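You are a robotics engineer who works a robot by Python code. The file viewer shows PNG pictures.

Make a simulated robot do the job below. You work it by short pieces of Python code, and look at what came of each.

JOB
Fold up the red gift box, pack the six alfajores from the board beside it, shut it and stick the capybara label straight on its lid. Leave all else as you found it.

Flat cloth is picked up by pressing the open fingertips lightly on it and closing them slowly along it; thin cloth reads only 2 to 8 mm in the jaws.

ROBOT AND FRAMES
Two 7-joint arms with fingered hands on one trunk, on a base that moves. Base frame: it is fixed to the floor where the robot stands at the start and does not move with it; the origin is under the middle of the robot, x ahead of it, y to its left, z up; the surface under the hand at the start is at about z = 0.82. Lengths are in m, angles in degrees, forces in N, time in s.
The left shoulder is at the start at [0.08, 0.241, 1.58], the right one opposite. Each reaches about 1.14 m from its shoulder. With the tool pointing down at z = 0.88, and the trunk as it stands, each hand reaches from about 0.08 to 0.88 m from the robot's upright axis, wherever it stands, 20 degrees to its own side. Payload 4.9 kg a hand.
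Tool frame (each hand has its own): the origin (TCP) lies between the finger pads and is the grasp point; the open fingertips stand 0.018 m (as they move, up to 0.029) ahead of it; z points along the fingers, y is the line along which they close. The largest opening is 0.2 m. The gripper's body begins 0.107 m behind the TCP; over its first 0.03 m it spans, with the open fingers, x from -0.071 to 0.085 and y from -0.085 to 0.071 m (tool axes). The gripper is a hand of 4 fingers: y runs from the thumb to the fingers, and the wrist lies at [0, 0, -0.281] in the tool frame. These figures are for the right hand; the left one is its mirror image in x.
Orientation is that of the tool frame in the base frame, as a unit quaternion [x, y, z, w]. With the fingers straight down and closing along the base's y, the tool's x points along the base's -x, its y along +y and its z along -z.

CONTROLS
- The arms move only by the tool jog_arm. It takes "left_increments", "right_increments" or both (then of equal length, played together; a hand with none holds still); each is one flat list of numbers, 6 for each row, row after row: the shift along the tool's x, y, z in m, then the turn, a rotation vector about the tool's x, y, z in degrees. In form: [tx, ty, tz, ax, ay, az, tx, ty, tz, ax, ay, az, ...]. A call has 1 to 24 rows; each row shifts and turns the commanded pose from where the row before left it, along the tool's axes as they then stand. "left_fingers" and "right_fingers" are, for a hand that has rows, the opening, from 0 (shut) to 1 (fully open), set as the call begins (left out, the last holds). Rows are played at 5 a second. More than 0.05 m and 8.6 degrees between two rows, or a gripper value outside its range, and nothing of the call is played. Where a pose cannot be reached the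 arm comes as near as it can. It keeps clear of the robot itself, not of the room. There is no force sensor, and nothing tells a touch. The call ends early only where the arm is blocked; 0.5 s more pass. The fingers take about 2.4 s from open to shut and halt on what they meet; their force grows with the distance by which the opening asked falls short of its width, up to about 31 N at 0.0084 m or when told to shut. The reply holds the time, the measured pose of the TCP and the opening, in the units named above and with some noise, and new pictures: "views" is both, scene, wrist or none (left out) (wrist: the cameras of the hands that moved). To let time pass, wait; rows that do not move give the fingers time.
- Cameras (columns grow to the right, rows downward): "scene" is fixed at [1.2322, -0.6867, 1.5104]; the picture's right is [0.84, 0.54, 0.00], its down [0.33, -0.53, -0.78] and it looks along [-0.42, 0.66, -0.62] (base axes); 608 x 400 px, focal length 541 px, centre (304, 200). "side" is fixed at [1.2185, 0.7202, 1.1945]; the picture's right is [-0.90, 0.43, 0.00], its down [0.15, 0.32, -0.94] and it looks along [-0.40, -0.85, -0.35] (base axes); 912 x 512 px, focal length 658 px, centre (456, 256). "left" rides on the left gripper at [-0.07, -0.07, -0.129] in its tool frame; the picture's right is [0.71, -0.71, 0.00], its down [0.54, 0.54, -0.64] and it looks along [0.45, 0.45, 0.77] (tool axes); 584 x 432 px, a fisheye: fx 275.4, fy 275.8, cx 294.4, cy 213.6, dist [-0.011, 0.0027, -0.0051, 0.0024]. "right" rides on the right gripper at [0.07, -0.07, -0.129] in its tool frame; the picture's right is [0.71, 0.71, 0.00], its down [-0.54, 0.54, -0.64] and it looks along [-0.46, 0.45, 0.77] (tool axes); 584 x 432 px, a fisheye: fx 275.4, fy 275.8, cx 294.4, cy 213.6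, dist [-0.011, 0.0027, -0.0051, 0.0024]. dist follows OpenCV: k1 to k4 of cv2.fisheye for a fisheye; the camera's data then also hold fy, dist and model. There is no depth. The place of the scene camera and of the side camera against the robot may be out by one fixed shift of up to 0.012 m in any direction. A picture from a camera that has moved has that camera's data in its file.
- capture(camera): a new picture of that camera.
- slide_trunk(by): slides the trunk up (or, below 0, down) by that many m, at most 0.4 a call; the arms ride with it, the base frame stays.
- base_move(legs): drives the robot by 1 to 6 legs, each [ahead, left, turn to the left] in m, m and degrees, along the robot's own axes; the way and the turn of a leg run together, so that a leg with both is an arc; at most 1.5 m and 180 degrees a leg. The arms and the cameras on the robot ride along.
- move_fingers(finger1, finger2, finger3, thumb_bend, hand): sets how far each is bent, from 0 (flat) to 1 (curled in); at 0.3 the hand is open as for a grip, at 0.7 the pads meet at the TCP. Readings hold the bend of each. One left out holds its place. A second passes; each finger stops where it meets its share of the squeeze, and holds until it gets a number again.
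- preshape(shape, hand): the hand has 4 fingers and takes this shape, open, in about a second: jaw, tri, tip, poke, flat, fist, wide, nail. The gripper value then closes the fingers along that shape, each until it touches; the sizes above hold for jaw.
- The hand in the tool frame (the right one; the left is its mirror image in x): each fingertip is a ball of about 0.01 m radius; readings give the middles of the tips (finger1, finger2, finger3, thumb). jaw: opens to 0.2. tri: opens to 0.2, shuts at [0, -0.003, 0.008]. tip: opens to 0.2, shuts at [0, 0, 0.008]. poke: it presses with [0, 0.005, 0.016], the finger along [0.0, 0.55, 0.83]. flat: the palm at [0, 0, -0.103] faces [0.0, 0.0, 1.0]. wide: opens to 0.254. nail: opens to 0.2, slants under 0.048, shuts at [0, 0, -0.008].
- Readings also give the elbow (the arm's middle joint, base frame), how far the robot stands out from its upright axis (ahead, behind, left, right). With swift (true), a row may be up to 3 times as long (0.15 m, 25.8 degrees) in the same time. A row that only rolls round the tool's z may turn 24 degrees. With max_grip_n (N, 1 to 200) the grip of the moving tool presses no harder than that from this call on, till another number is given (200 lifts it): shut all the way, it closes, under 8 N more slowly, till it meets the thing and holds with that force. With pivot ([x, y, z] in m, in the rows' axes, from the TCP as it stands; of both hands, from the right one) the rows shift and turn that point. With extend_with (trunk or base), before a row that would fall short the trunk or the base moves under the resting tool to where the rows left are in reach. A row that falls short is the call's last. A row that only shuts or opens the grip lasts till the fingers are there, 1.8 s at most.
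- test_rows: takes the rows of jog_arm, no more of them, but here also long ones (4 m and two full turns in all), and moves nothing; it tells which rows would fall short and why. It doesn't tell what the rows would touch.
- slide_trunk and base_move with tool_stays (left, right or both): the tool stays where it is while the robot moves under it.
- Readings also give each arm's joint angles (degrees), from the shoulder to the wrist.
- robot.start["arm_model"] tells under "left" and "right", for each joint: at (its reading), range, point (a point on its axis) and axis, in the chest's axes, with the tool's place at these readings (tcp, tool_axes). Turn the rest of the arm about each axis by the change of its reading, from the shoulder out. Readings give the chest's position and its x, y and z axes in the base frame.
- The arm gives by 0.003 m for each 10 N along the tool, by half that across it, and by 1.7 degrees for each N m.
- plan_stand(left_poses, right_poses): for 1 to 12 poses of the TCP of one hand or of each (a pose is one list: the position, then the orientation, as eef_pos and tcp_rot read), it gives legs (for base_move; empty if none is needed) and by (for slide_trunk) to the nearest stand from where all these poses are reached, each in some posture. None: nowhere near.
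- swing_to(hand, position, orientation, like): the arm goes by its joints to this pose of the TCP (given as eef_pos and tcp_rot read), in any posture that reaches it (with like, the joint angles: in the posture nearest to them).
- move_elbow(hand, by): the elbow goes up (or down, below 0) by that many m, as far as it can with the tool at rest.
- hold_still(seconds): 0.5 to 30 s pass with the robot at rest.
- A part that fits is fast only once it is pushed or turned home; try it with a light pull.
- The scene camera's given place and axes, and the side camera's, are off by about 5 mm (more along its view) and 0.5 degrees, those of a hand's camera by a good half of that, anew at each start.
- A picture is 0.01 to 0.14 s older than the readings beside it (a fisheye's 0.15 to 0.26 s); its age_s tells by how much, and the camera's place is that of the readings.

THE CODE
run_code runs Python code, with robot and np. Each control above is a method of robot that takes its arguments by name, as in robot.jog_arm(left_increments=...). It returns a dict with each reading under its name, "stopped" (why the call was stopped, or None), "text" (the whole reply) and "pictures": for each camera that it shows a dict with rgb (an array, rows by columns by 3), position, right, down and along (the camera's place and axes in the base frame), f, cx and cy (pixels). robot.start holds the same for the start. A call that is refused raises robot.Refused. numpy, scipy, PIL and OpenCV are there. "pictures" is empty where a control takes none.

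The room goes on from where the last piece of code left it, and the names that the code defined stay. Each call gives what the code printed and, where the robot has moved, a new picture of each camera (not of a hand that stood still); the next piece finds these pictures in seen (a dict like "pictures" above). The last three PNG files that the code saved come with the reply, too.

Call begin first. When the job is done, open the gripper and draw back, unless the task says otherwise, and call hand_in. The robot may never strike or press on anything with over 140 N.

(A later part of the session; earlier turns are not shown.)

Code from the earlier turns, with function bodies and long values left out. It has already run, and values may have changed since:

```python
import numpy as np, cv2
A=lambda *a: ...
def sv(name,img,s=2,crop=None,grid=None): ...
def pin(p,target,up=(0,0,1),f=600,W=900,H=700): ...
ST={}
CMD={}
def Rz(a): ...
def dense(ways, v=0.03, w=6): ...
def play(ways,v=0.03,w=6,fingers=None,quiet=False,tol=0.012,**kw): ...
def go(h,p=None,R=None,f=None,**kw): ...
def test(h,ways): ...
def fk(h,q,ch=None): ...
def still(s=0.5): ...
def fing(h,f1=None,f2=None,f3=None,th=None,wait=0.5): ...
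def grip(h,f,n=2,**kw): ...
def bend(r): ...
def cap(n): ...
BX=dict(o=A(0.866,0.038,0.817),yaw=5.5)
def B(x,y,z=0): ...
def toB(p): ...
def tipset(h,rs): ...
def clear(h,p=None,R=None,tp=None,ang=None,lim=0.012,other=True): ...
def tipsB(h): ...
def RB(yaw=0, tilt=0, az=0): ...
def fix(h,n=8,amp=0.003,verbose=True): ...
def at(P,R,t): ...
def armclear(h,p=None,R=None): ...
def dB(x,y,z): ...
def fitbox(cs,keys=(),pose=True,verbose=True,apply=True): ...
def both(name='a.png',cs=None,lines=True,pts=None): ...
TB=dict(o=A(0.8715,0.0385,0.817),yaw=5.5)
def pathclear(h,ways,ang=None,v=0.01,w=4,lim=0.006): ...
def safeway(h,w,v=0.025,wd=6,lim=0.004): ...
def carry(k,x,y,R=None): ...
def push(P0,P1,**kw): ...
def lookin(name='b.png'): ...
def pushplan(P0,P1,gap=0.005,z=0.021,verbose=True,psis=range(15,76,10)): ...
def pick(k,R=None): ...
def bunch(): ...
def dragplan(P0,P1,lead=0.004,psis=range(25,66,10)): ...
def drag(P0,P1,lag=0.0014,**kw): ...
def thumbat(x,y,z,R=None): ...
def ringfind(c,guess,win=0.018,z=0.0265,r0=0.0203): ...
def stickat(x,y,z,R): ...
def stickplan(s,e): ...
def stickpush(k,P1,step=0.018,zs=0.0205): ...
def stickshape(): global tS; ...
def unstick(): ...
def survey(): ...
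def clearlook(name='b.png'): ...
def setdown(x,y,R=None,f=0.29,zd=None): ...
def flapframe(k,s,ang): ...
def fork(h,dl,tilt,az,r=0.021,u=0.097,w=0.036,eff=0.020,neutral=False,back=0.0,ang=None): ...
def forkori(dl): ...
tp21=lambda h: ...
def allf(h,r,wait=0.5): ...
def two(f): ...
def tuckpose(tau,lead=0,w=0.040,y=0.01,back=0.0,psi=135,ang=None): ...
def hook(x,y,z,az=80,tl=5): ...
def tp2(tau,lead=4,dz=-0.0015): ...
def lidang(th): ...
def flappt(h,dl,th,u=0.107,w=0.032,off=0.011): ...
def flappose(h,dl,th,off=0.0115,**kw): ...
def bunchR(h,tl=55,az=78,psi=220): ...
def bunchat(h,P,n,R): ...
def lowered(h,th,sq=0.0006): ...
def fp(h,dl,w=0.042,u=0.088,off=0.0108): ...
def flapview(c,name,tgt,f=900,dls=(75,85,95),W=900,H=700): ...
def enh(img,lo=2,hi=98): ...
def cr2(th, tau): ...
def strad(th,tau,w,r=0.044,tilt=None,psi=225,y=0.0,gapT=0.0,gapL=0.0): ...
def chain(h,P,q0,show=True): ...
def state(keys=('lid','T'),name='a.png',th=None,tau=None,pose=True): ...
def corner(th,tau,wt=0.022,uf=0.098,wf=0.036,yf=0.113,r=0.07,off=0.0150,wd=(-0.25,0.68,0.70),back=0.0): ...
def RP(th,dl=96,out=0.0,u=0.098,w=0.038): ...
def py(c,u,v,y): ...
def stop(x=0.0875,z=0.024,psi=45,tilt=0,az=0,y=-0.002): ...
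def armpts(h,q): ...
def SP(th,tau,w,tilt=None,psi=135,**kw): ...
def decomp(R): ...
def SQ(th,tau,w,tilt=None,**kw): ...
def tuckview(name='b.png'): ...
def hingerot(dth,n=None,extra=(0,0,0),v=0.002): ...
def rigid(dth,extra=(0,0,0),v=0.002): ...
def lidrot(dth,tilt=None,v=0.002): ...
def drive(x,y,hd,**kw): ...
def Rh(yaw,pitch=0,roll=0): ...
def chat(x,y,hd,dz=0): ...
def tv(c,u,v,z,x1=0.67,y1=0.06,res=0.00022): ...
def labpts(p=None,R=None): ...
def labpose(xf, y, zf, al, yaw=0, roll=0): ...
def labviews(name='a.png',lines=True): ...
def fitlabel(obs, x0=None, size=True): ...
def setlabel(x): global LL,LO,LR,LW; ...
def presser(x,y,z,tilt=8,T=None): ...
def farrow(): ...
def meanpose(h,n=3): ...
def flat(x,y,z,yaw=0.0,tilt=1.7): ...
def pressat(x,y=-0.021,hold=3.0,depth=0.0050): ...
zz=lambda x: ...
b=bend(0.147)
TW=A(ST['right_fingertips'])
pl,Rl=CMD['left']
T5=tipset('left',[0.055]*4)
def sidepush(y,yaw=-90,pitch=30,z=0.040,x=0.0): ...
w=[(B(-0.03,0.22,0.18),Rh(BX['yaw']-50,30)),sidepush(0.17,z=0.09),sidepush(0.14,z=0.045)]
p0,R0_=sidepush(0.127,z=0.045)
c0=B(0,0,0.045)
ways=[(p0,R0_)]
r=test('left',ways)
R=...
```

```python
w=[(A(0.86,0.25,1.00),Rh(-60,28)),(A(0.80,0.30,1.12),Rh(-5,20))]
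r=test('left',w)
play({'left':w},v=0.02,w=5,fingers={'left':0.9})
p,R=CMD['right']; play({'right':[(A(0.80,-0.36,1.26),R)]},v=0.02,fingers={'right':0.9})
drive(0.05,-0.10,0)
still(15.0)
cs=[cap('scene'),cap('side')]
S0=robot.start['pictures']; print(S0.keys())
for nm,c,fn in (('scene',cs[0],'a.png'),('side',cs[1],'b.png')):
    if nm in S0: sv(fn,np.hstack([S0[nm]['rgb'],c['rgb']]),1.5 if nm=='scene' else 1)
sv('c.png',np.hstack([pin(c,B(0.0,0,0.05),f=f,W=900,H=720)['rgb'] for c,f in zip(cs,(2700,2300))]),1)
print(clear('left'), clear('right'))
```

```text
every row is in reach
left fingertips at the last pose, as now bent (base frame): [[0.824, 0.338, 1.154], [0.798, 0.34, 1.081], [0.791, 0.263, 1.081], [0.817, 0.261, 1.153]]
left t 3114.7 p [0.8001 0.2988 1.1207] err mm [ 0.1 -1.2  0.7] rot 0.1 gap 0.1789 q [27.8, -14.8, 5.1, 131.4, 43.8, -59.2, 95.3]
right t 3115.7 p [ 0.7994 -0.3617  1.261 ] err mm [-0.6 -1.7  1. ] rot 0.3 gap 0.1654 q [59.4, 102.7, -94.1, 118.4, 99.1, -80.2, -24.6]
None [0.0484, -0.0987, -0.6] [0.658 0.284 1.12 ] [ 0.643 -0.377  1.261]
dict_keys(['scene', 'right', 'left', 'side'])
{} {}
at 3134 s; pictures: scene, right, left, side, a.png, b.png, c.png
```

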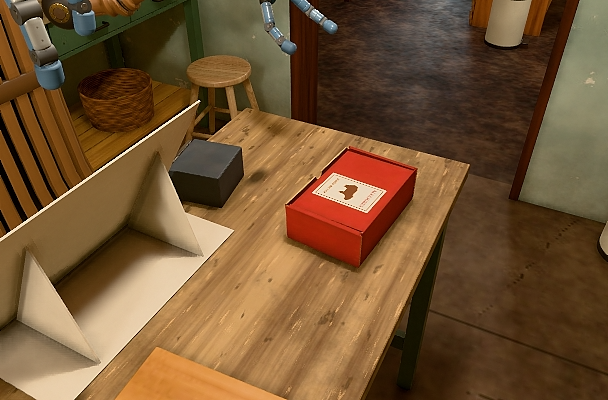

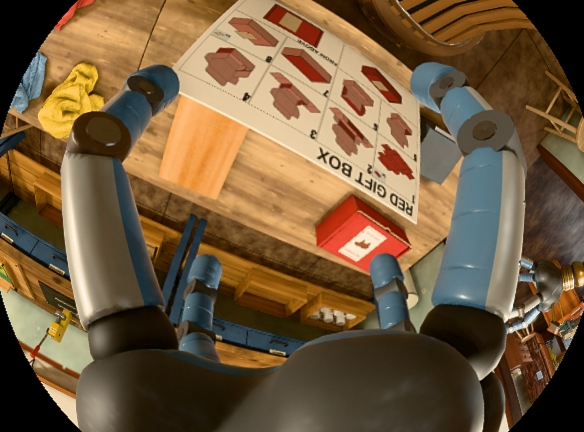

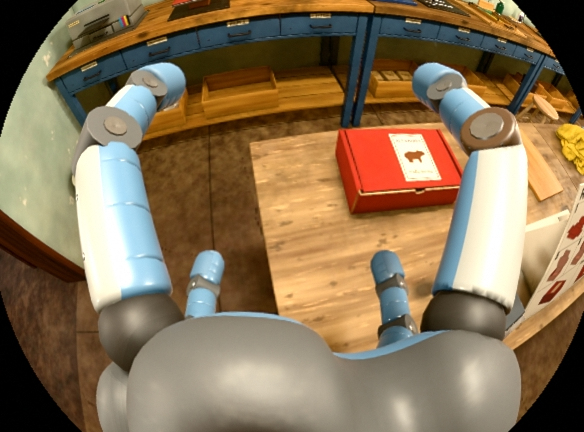

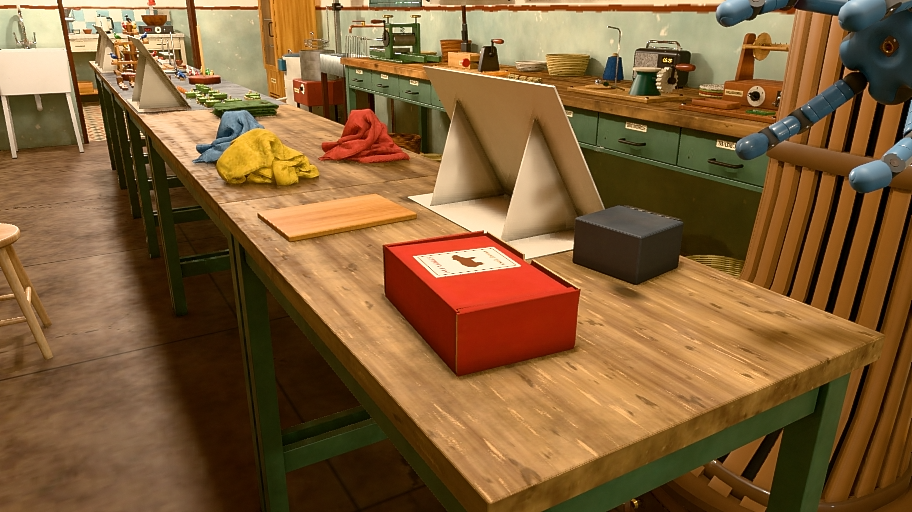

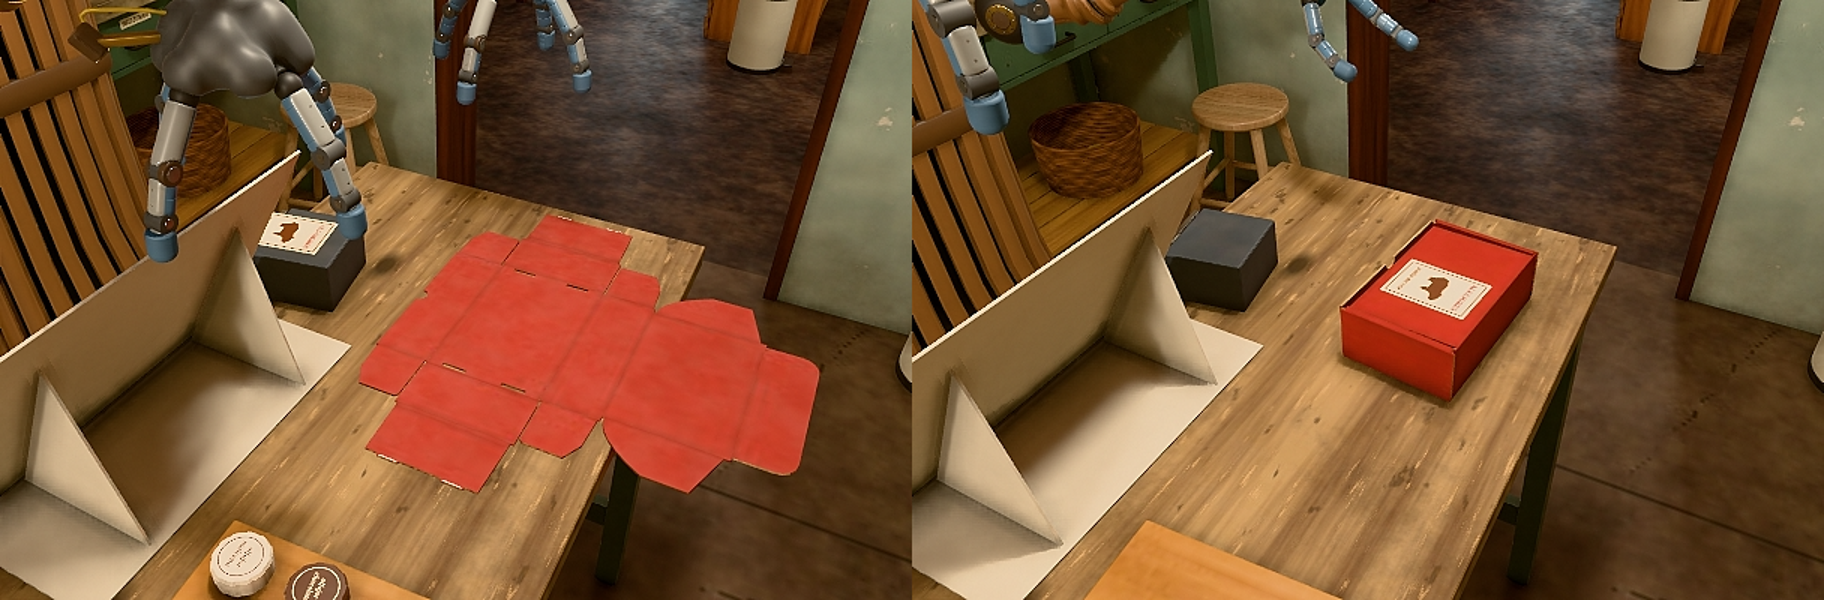

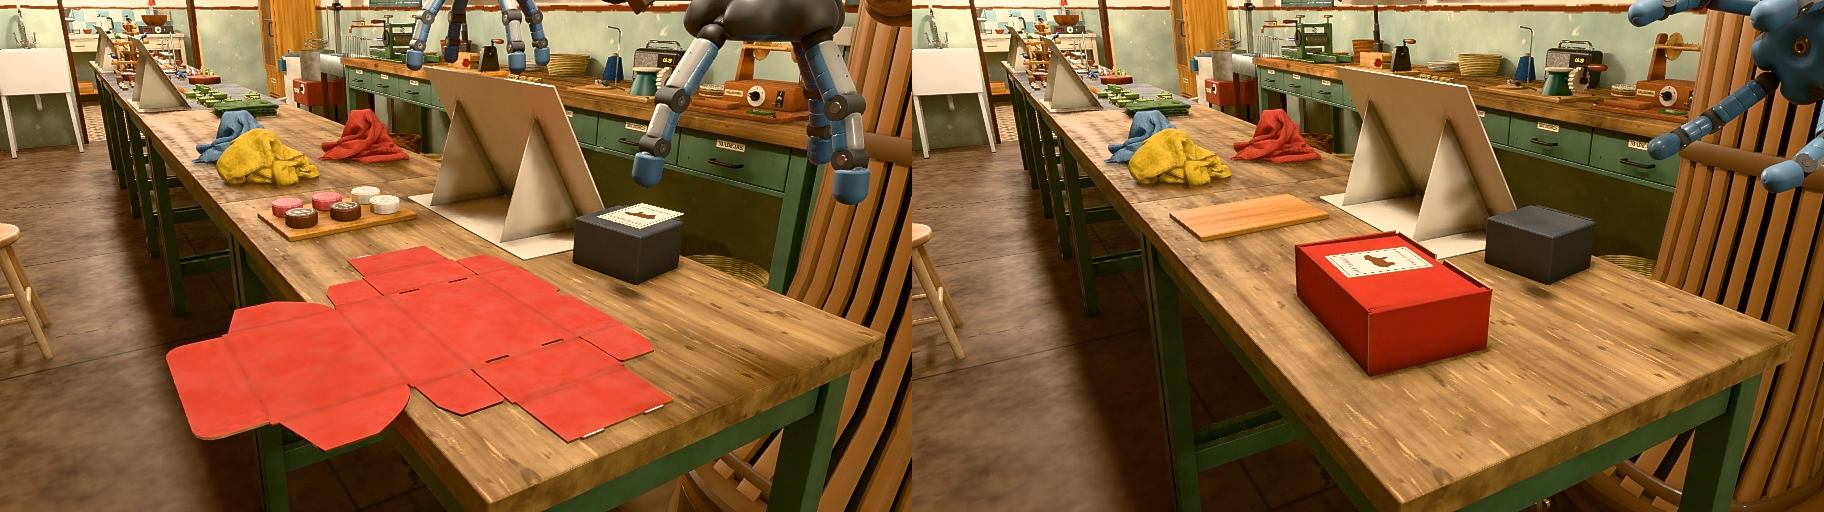

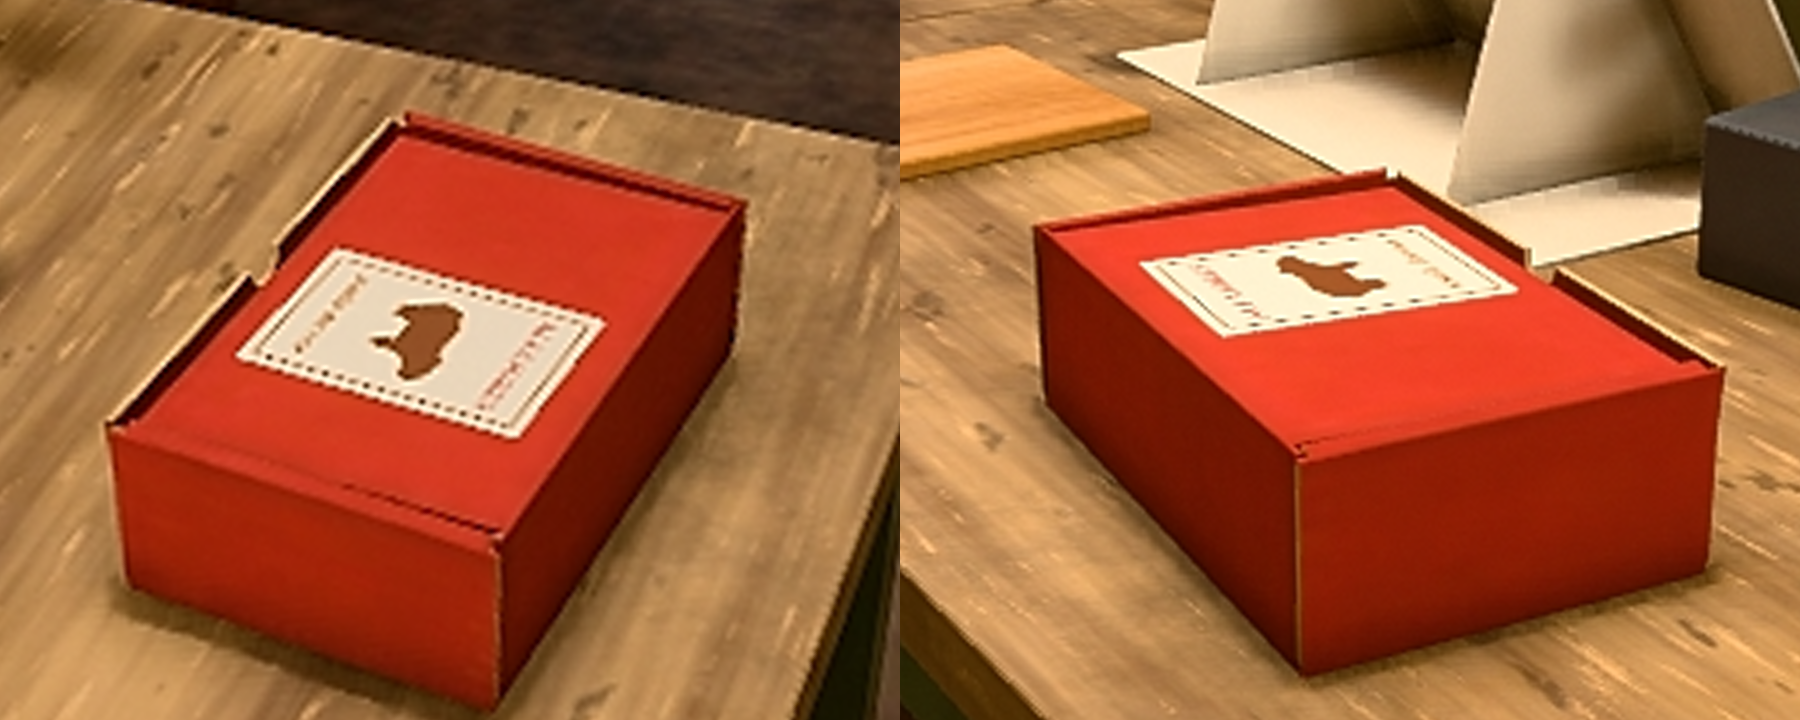

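Request:
hand_in()

```text
Handed in.
```

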